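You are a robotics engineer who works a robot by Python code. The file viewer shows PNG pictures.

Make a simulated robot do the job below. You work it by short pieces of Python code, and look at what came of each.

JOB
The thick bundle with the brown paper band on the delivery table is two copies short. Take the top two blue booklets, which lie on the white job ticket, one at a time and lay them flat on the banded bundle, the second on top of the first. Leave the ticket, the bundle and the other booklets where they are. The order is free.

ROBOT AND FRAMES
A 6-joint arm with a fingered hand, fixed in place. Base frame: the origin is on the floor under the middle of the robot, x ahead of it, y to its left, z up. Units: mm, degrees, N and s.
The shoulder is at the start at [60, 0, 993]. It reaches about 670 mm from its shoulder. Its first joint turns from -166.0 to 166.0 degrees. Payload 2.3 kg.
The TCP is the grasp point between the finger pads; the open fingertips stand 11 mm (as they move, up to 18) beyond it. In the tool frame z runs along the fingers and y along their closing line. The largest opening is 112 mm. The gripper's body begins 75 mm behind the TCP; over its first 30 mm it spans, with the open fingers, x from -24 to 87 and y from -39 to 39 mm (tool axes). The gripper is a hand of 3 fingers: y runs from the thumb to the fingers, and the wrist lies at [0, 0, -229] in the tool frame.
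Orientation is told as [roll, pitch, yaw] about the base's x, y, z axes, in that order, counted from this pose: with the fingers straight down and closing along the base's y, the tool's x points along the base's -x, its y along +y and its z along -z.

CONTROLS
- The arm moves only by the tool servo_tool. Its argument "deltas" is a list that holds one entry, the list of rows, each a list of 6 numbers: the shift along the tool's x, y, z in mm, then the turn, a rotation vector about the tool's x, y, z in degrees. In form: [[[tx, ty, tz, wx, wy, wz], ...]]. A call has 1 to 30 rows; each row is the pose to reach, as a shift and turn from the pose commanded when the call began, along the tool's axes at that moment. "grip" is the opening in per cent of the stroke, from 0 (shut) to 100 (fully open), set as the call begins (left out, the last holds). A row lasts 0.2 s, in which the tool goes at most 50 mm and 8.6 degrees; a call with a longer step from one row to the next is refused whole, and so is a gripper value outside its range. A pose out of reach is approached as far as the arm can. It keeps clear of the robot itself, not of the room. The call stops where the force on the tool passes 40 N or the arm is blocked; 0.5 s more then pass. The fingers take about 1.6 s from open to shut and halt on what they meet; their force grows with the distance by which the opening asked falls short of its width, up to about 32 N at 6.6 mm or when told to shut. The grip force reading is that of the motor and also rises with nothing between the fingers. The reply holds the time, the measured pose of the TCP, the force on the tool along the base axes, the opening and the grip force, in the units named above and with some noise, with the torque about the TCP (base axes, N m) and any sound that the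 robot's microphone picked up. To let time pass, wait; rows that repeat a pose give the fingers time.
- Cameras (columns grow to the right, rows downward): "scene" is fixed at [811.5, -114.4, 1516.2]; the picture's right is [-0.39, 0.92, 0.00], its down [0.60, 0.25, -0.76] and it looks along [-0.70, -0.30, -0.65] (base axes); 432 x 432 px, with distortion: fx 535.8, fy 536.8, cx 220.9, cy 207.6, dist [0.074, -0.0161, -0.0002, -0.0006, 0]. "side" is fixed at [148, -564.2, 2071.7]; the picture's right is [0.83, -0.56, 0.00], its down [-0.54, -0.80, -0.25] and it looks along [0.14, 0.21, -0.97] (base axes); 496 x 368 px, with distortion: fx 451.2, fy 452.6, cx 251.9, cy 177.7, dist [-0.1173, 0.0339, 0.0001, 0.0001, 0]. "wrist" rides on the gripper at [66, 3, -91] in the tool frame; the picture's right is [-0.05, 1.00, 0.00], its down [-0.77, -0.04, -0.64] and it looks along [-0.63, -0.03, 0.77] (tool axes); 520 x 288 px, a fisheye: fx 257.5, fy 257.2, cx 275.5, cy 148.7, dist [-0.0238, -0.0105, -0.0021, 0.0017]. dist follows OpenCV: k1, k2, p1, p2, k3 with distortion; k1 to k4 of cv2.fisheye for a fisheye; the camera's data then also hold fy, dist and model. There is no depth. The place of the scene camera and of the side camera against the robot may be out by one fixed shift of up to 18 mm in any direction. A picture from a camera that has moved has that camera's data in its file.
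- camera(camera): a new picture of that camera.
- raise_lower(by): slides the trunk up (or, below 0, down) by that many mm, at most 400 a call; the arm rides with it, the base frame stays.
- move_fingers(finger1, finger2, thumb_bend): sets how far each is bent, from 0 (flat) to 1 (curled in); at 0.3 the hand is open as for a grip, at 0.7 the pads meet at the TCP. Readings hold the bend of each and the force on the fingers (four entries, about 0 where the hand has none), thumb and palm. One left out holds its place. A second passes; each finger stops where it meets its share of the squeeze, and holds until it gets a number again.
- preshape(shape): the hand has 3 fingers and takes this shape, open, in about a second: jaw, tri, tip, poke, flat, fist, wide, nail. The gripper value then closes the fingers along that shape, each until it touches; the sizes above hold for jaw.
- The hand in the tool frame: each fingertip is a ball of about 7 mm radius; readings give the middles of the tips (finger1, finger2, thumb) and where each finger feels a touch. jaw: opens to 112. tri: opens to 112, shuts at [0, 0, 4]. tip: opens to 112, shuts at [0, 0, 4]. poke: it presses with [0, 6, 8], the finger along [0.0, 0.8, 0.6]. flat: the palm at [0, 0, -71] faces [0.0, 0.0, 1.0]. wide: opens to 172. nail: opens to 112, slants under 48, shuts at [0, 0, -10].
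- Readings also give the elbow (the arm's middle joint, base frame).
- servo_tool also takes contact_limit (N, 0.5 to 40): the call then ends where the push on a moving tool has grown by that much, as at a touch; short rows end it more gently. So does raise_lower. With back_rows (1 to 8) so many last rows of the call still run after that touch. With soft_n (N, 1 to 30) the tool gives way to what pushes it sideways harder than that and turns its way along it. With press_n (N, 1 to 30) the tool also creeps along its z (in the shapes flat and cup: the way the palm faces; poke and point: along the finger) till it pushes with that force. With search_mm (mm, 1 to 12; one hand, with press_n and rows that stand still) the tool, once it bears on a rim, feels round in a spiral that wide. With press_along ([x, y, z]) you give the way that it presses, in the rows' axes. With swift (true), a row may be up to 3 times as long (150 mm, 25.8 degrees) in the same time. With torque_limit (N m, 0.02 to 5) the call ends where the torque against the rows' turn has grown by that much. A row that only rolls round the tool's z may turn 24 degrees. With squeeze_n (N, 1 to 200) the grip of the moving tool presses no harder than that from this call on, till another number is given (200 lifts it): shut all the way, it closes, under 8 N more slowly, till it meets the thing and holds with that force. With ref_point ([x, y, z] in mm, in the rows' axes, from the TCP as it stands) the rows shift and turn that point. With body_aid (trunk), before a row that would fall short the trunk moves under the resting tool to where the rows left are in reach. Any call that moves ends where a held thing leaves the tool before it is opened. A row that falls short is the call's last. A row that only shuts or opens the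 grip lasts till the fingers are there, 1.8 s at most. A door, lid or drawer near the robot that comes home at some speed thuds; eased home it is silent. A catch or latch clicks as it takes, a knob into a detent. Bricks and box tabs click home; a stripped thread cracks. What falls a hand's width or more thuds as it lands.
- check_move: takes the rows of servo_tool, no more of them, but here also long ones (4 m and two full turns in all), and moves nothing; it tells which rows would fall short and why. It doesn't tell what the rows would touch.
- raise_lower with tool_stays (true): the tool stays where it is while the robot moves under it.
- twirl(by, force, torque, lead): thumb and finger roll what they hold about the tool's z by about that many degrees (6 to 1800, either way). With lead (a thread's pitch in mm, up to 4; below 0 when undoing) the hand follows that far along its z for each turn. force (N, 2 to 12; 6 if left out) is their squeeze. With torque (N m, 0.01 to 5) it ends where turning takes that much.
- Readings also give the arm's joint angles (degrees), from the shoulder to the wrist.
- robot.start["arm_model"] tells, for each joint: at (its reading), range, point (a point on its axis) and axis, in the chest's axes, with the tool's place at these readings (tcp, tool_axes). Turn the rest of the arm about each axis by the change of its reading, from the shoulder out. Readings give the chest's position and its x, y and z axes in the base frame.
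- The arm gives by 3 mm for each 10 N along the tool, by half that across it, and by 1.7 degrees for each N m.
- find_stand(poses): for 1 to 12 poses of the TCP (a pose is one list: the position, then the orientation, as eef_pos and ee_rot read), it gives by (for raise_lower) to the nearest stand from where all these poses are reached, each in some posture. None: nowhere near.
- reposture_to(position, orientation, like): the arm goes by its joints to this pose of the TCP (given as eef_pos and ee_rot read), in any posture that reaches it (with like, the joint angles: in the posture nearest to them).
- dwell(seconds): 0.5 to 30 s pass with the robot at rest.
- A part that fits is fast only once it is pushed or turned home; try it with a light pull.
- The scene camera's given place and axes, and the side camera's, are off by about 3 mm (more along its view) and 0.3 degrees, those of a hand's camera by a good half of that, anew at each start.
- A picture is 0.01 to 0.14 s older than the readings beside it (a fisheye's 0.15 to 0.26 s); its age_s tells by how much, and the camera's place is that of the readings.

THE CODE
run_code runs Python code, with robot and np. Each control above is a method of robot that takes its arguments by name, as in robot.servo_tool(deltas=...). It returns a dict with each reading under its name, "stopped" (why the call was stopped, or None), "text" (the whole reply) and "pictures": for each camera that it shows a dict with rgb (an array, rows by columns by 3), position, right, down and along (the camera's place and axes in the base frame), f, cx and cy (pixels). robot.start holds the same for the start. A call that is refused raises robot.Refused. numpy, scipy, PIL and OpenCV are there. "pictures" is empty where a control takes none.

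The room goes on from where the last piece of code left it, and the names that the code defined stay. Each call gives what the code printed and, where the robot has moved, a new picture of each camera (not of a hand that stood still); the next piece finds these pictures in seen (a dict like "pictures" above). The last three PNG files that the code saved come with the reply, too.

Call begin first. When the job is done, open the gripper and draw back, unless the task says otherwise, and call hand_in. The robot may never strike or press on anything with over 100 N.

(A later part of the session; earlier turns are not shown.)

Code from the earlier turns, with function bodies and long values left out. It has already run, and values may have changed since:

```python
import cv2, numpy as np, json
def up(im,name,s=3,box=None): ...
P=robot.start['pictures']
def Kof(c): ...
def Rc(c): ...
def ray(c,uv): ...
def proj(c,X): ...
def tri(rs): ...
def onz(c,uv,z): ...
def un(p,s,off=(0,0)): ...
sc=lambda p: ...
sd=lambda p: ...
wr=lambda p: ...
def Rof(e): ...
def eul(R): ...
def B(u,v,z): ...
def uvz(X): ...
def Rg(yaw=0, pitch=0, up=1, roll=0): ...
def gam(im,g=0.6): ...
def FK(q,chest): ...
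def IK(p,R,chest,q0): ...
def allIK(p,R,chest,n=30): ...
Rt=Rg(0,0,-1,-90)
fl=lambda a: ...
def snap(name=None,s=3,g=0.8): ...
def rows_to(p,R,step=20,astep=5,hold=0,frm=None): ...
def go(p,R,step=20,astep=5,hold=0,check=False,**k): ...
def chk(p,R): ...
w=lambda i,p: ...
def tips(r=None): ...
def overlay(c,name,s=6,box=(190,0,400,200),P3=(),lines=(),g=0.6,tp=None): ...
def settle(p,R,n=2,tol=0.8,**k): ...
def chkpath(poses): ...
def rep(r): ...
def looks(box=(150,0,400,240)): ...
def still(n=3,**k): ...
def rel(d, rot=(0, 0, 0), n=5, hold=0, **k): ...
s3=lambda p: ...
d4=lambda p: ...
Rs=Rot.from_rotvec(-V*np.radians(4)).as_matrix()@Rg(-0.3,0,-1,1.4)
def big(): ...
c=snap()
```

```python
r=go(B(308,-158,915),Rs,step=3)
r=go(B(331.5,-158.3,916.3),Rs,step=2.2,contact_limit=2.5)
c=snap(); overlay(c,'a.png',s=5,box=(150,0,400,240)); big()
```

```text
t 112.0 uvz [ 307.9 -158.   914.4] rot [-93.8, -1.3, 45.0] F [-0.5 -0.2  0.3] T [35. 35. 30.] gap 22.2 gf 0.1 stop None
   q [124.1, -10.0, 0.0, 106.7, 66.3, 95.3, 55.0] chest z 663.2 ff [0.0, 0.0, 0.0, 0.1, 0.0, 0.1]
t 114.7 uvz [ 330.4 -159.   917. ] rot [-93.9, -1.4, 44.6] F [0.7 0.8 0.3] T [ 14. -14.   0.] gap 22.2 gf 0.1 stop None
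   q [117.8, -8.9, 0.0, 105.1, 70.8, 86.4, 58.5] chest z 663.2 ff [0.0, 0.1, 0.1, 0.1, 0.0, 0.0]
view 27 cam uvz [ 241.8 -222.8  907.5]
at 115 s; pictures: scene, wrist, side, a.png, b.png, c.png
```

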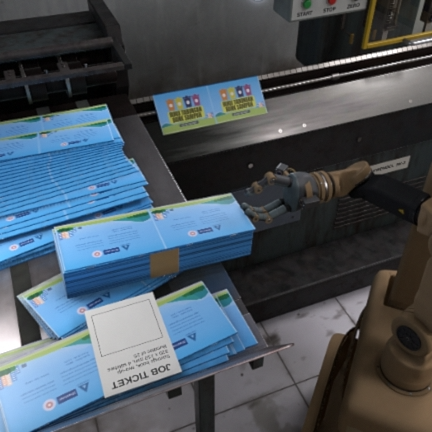

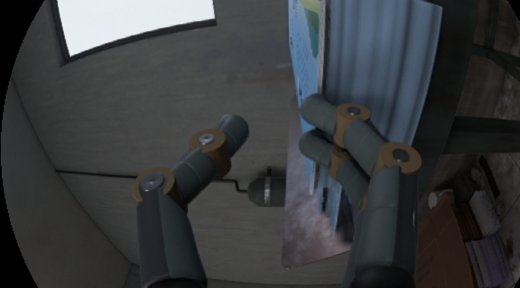

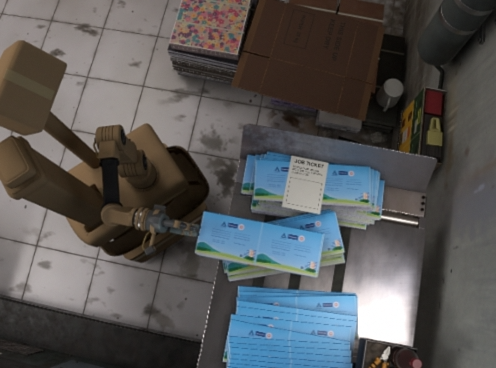

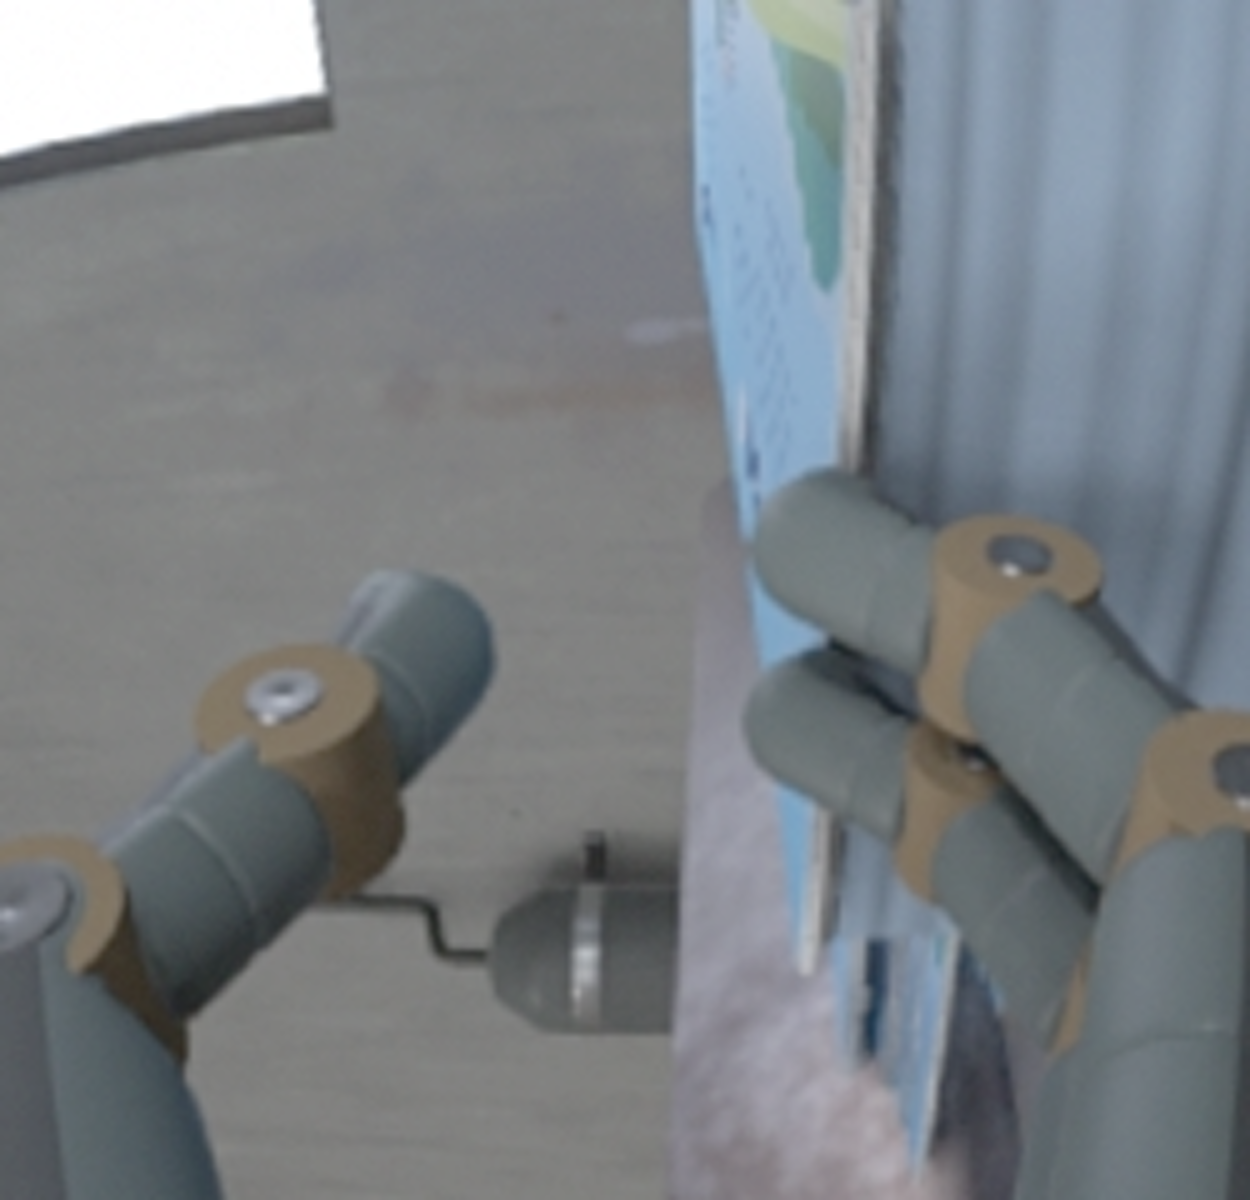

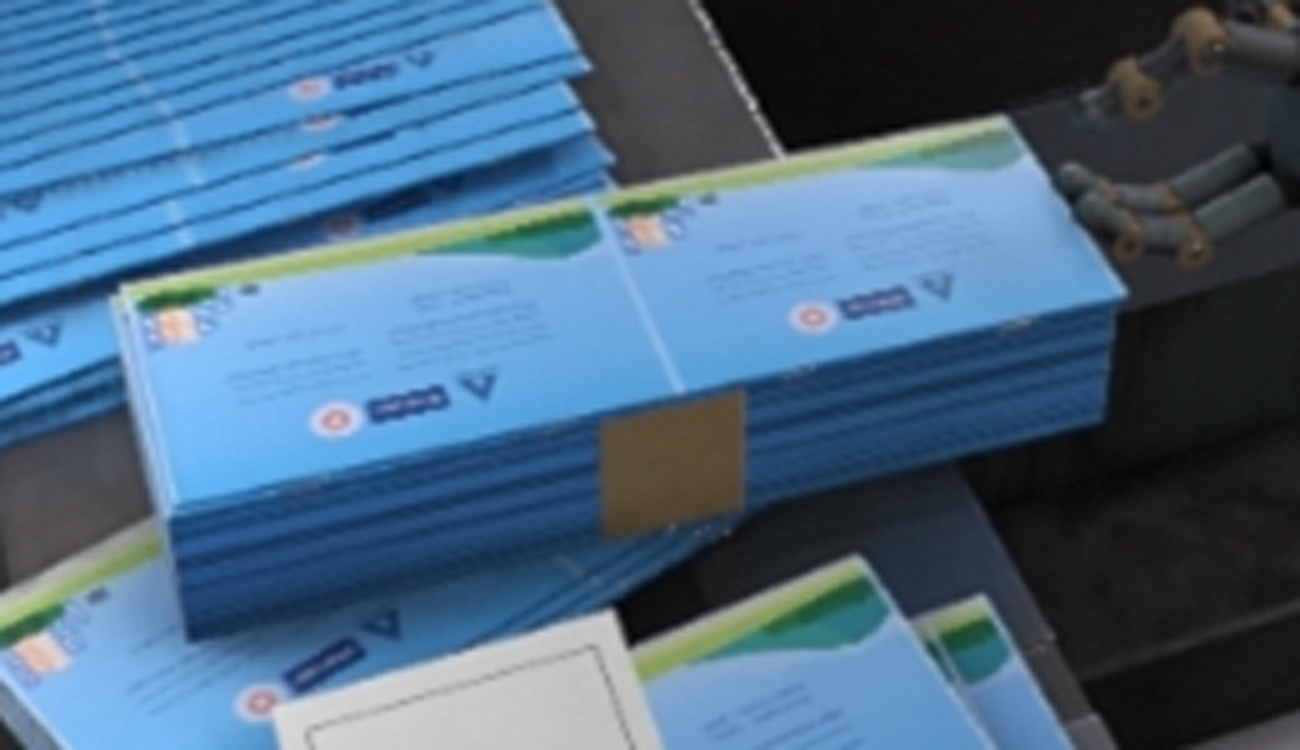

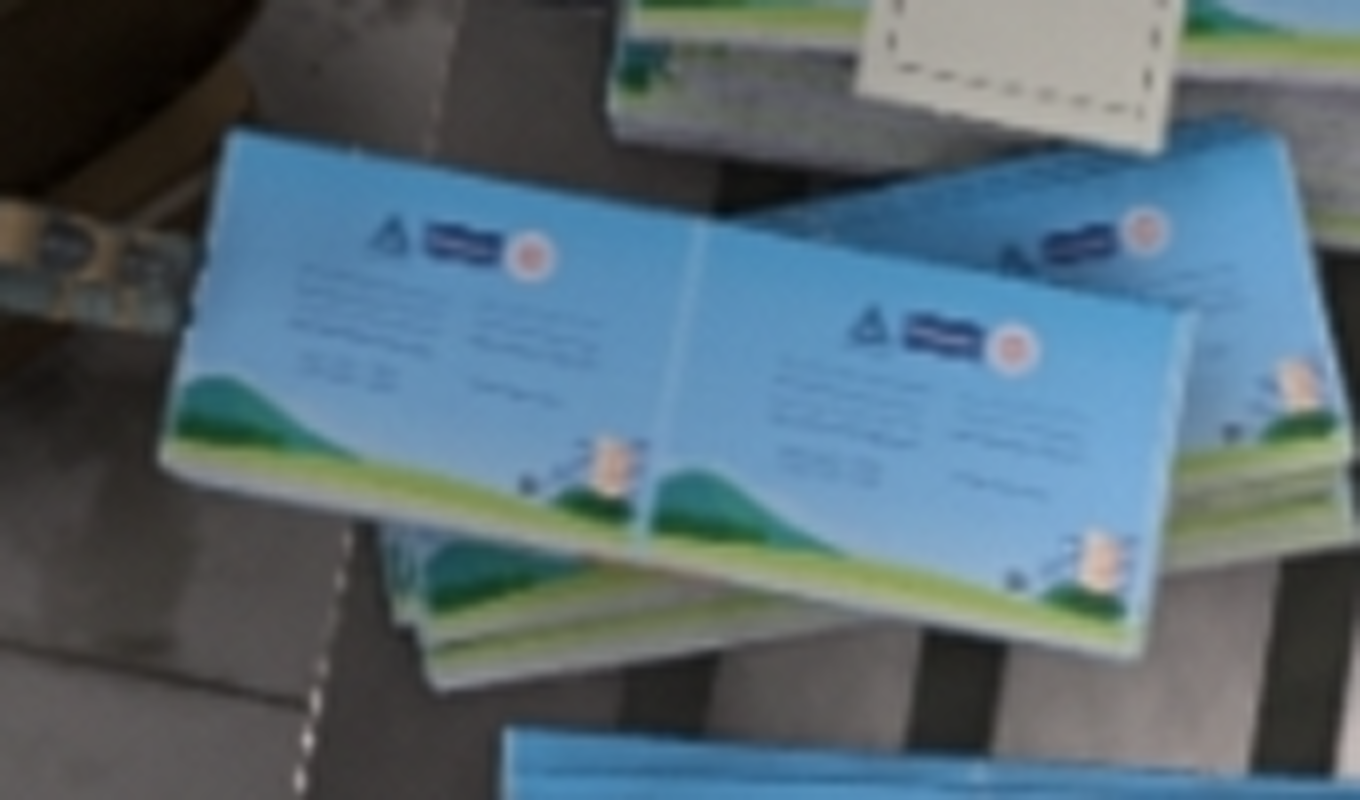

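```python
r=rel((4.3,0.5,-1.6),(0,0,0.3),n=4,contact_limit=2)
r=rel((-30,0,0),n=4)
c=snap(); overlay(c,'a.png',s=5,box=(150,0,400,240)); big()
```

```text
t 115.8 uvz [ 334.3 -158.4  914. ] rot [-93.9, -1.4, 44.6] F [-0.8  0.5  0.1] T [  0.  14. -20.] gap 22.3 gf 0.0 stop None
   q [116.6, -8.8, 0.0, 105.5, 71.6, 85.1, 58.4] chest z 663.2 ff [0.3, 0.5, 0.0, 0.0, 0.0, 0.1]
   ! touch: [-, [-9.8, 20.2, 10.1], -]
t 116.9 uvz [ 306.2 -157.7  915.4] rot [-94.0, -1.3, 44.9] F [ 0.7 -0.1 -0.6] T [-42.  28.  20.] gap 22.3 gf 0.1 stop None
   q [124.6, -10.3, 0.0, 107.0, 66.2, 95.8, 54.8] chest z 663.2 ff [0.0, 0.1, 0.0, 0.0, 0.0, 0.1]
view 28 cam uvz [ 215.2 -221.4  904.4]
at 117 s; pictures: scene, wrist, side, a.png, b.png, c.png
```

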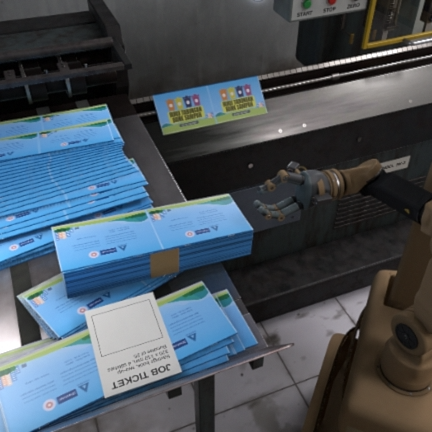

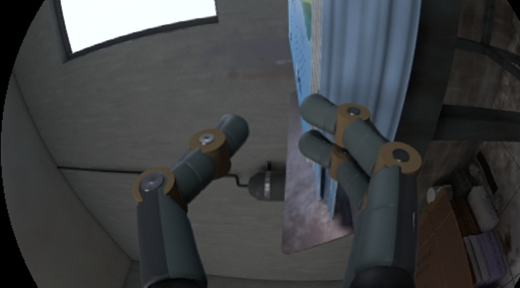

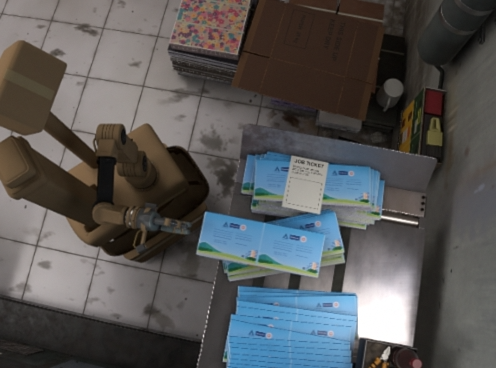

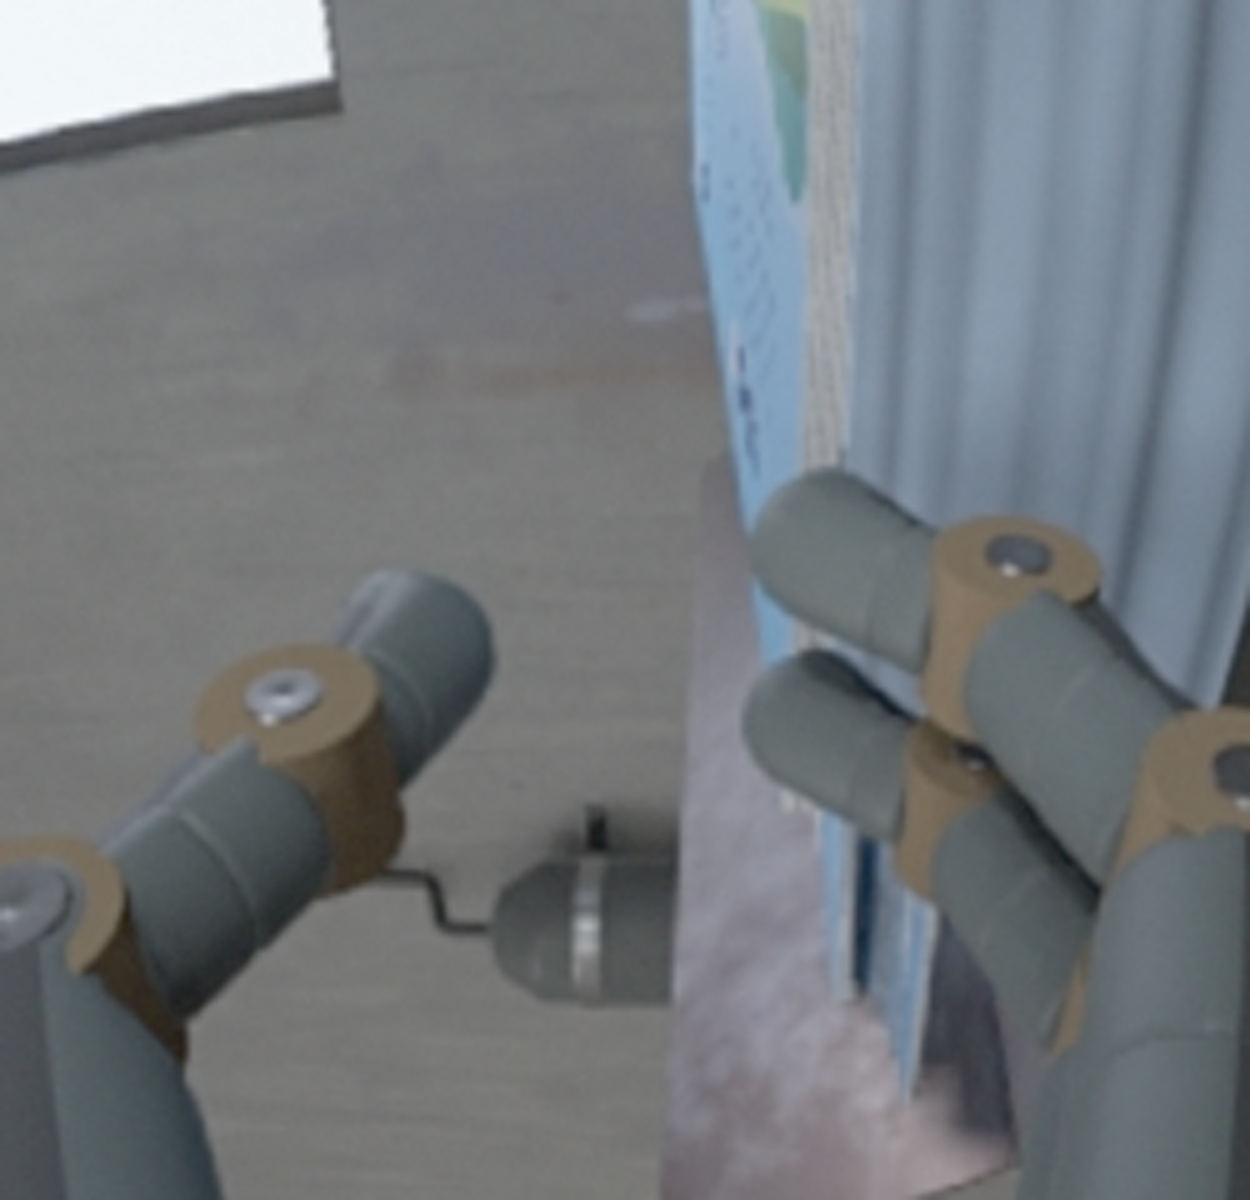

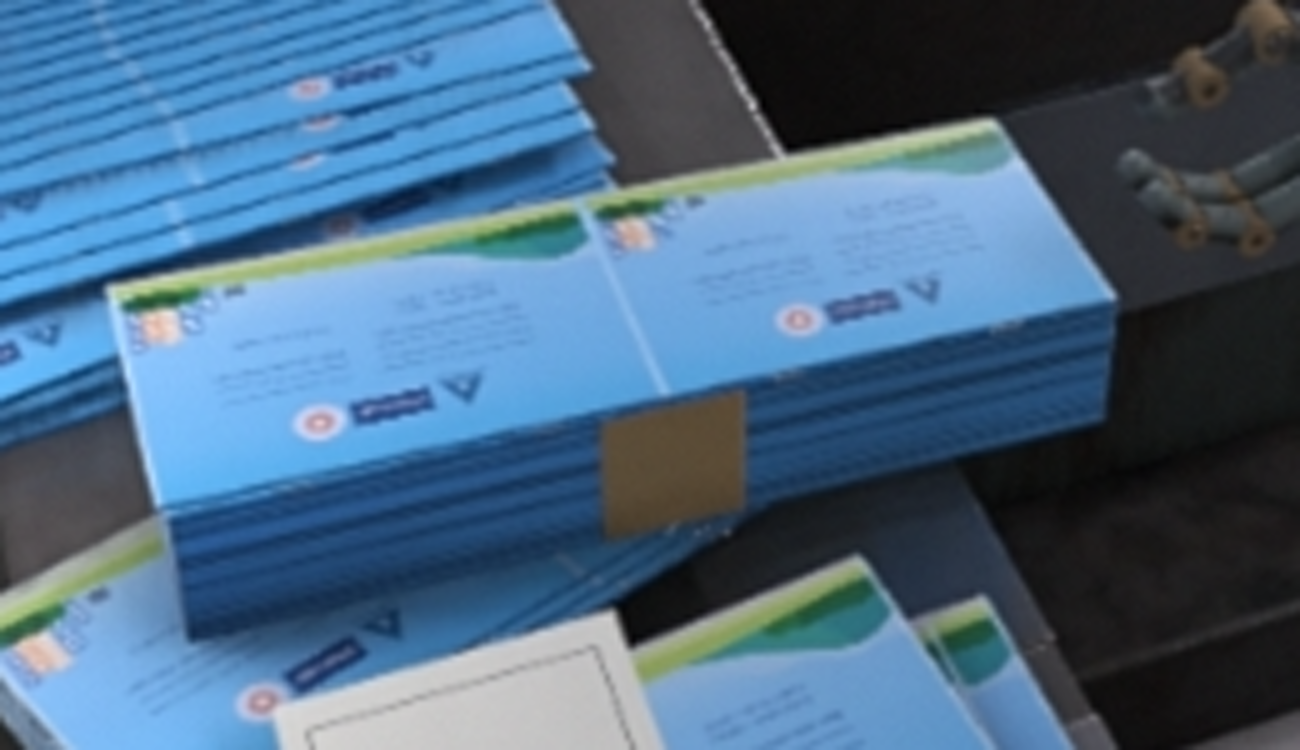

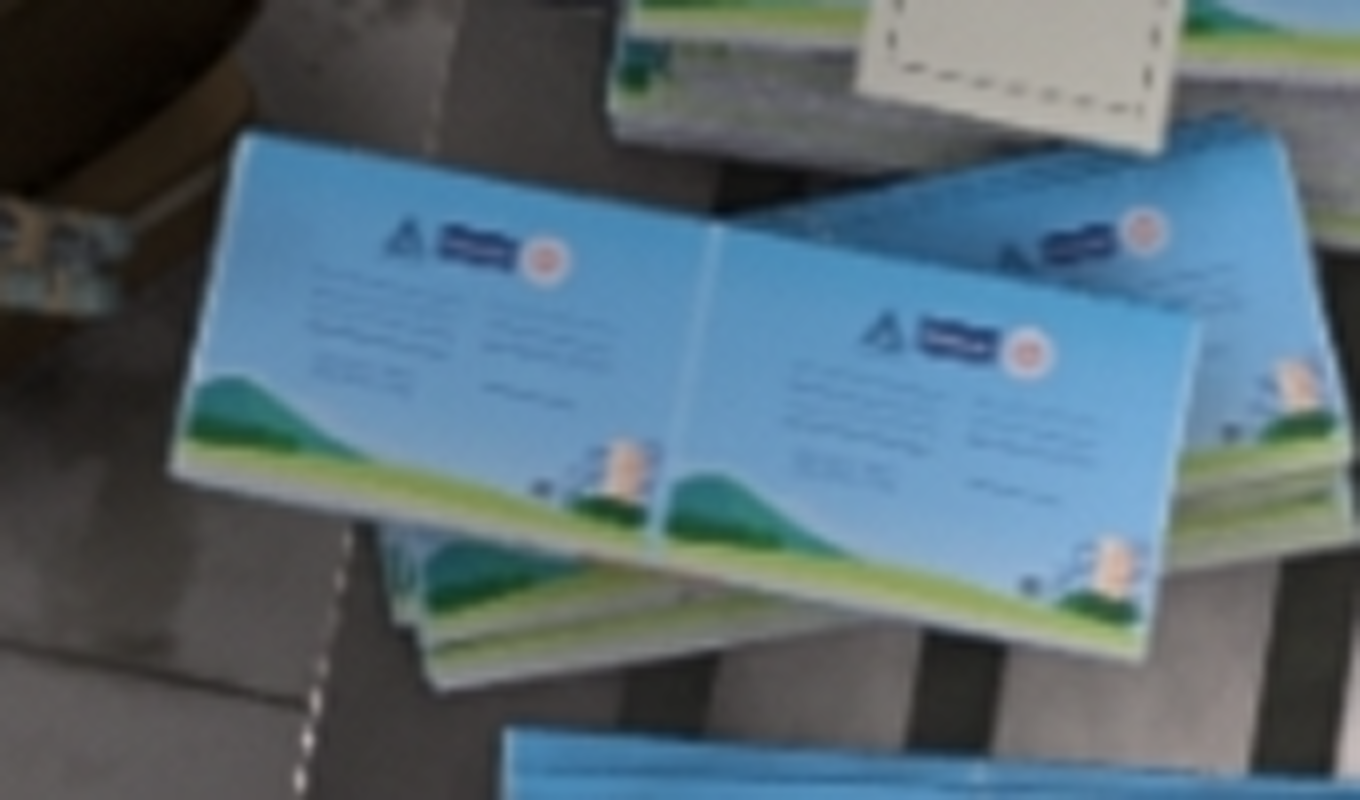

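```python
r=go(B(290,-155,1000),Rs,step=15,check=True)
r=go(B(290,-150,1010),Rt,astep=8,check=True,grip=100)
r=rep(robot.dwell(seconds=3))
snap('a.png')
s=robot.camera(camera='scene')['pictures']['scene']['rgb']; d=robot.camera(camera='side')['pictures']['side']['rgb']
up(np.hstack([P['scene']['rgb'][90:,:310],s[90:,:310]]),'b.png',2.5)
up(np.hstack([P['side']['rgb'][110:,180:450],d[110:,180:450]]),'c.png',3)
```

```text
every row is in reach
fingertips at the last pose, as now bent (base frame): [[92.0, -325.0, 981.0], [106.0, -311.0, 982.0], [97.0, -317.0, 1018.0]]
t 118.5 uvz [ 288.1 -154.9  997.9] rot [-93.9, -1.3, 44.9] F [ 1.1 -0.6  0. ] T [ -7. -21.  20.] gap 22.3 gf 0.1 stop None
   q [129.4, -6.6, 0.0, 80.1, 61.0, 100.4, 76.5] chest z 663.2 ff [0.0, 0.1, 0.0, 0.0, 0.1, 0.1]
every row is in reach
fingertips at the last pose, as now bent (base frame): [[90.0, -328.0, 1021.0], [90.0, -328.0, 1001.0], [116.0, -302.0, 1011.0]]
t 121.4 uvz [ 290.4 -151.4 1011.7] rot [-160.0, 89.7, -25.5] F [-0.8 -0.4  0.2] T [ -7. -35. -10.] gap 111.6 gf 0.1 stop None
   q [128.7, -4.2, 0.0, 69.1, 56.1, 100.8, -5.8] chest z 663.2 ff [0.0, 0.0, 0.1, 0.1, 0.0, 0.0]
t 124.4 uvz [ 290.5 -151.3 1011.7] rot [-137.2, 89.4, -2.6] F [0.1 0.1 0. ] T [  7. -21. -30.] gap 111.6 gf 0.0 stop None
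   q [128.7, -4.2, 0.0, 69.1, 56.2, 100.8, -5.7] chest z 663.2 ff [0.1, 0.0, 0.1, 0.0, 0.0, 0.0]
view 29 cam uvz [ 198.4 -153.  1077.9]
at 124 s; pictures: scene, wrist, side, a.png, b.png, c.png
```

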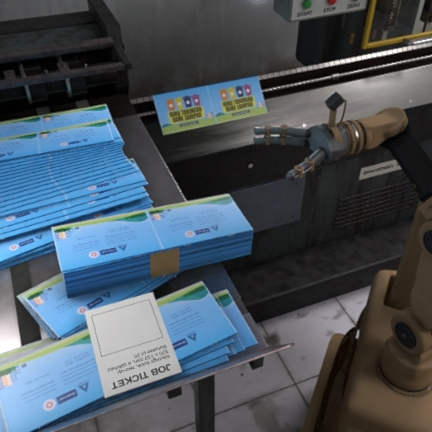

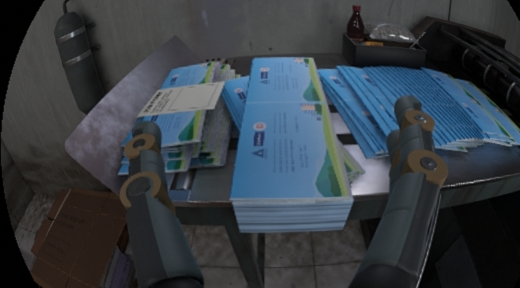

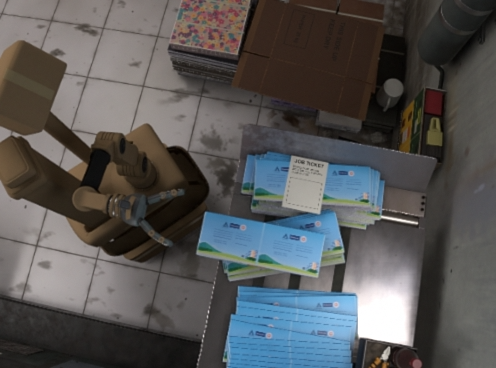

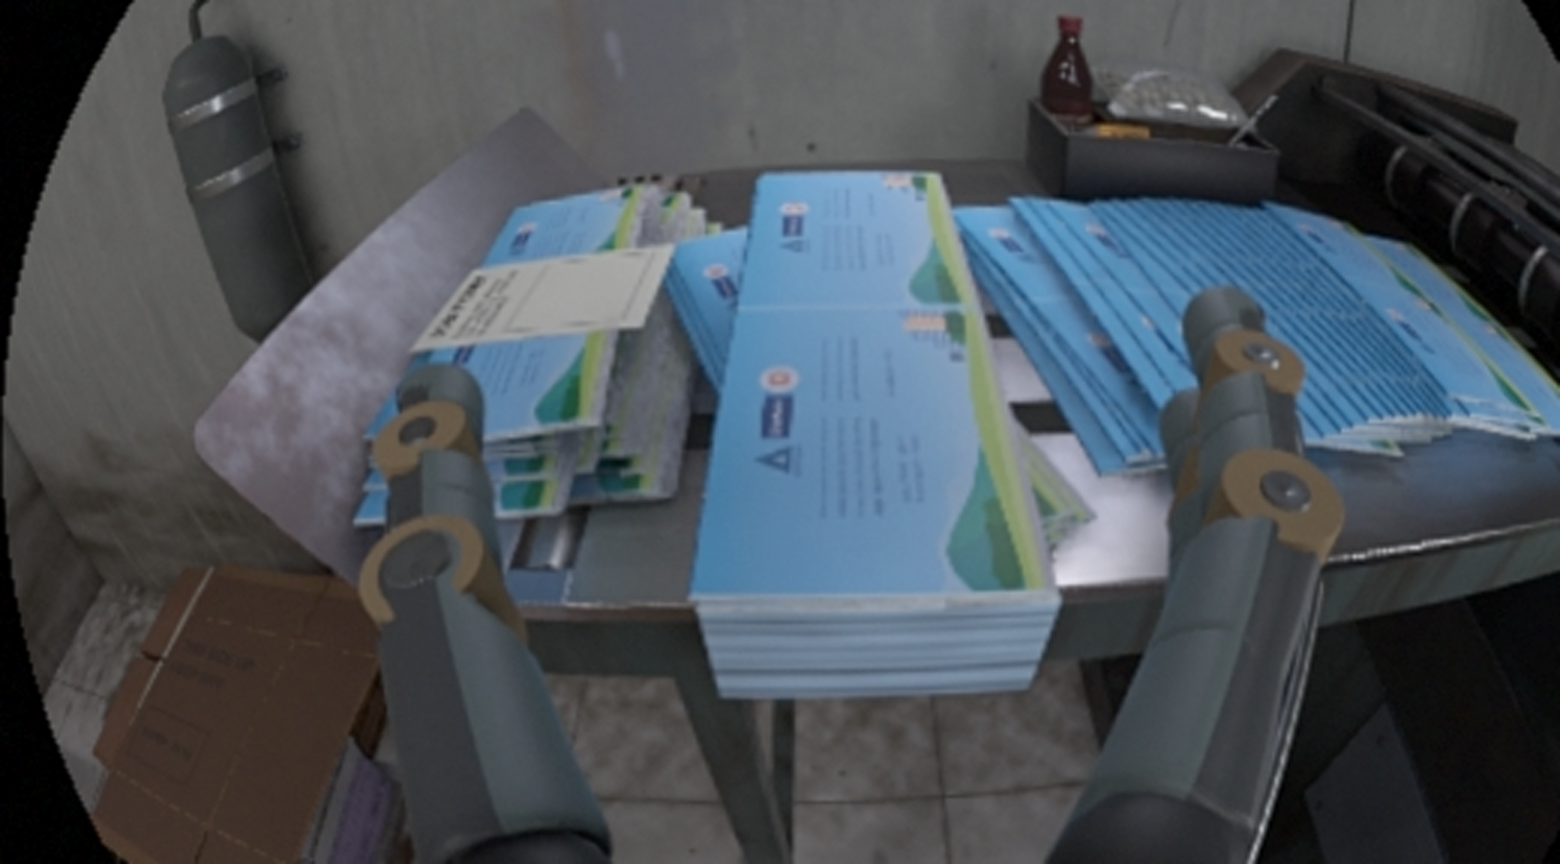

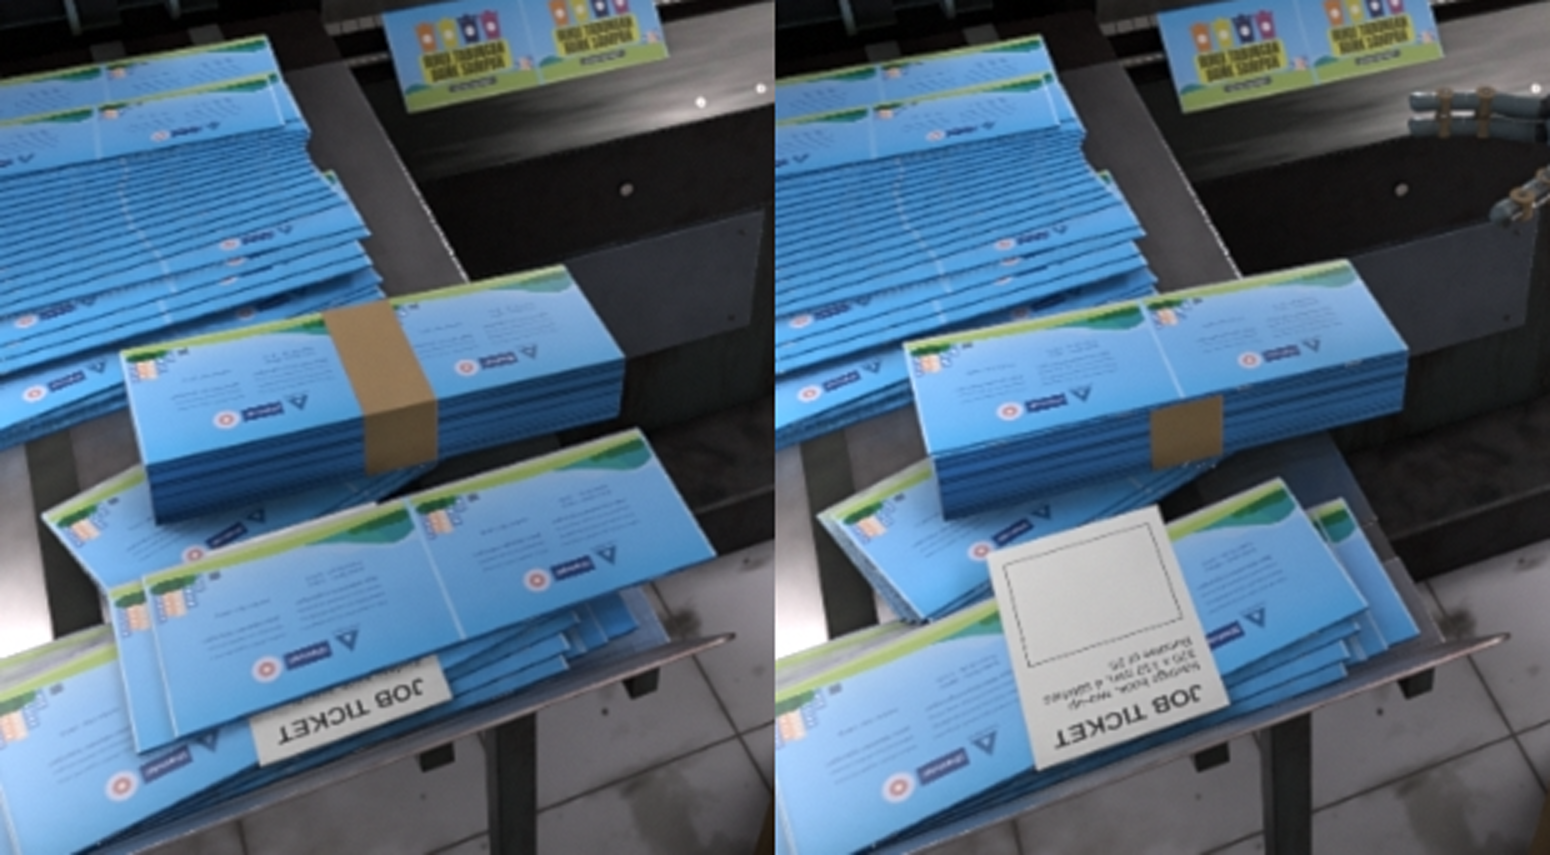

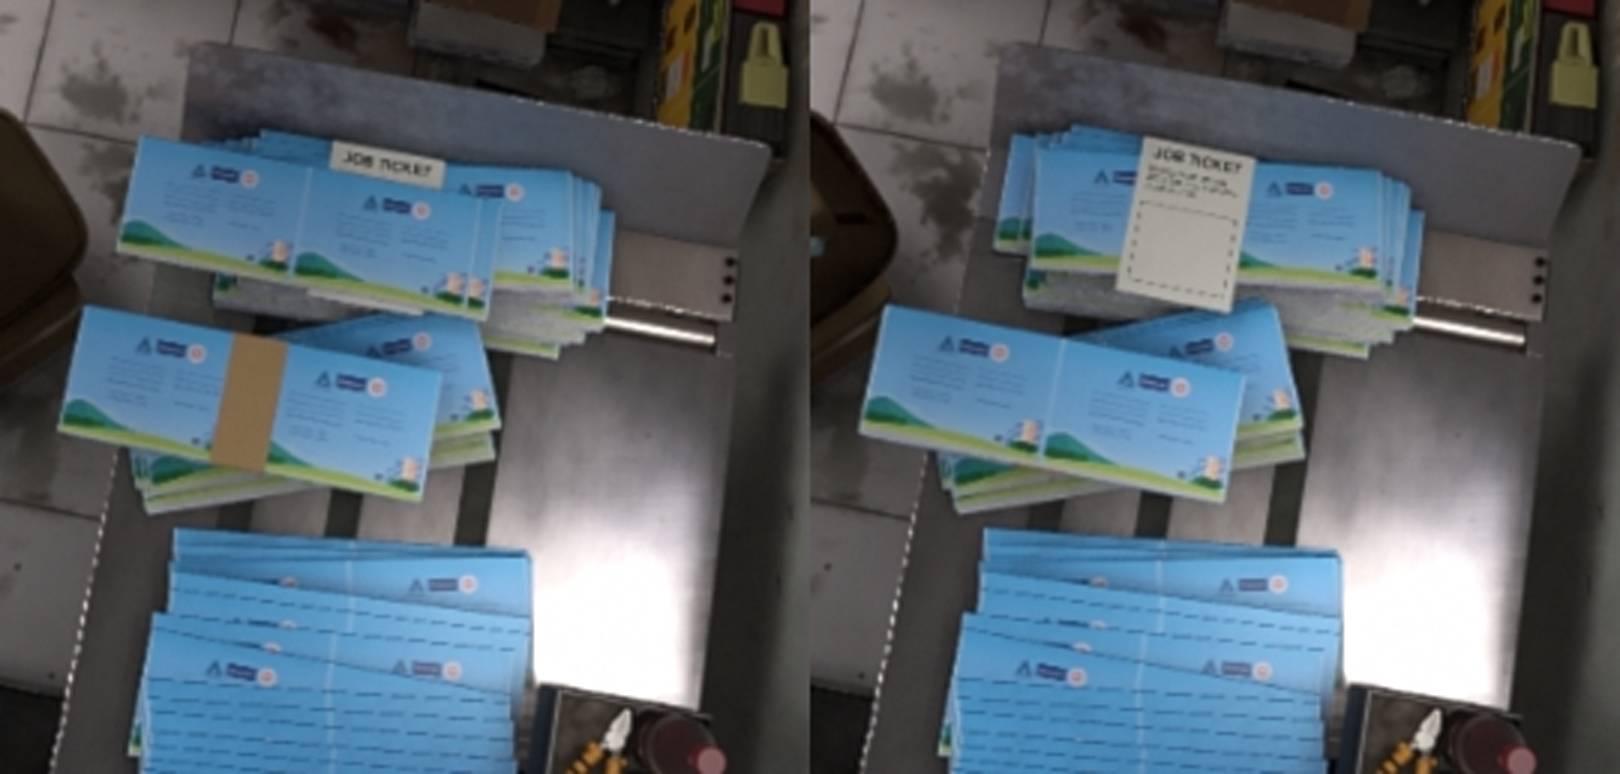

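Request:
hand_in()

```text
Handed in.
```

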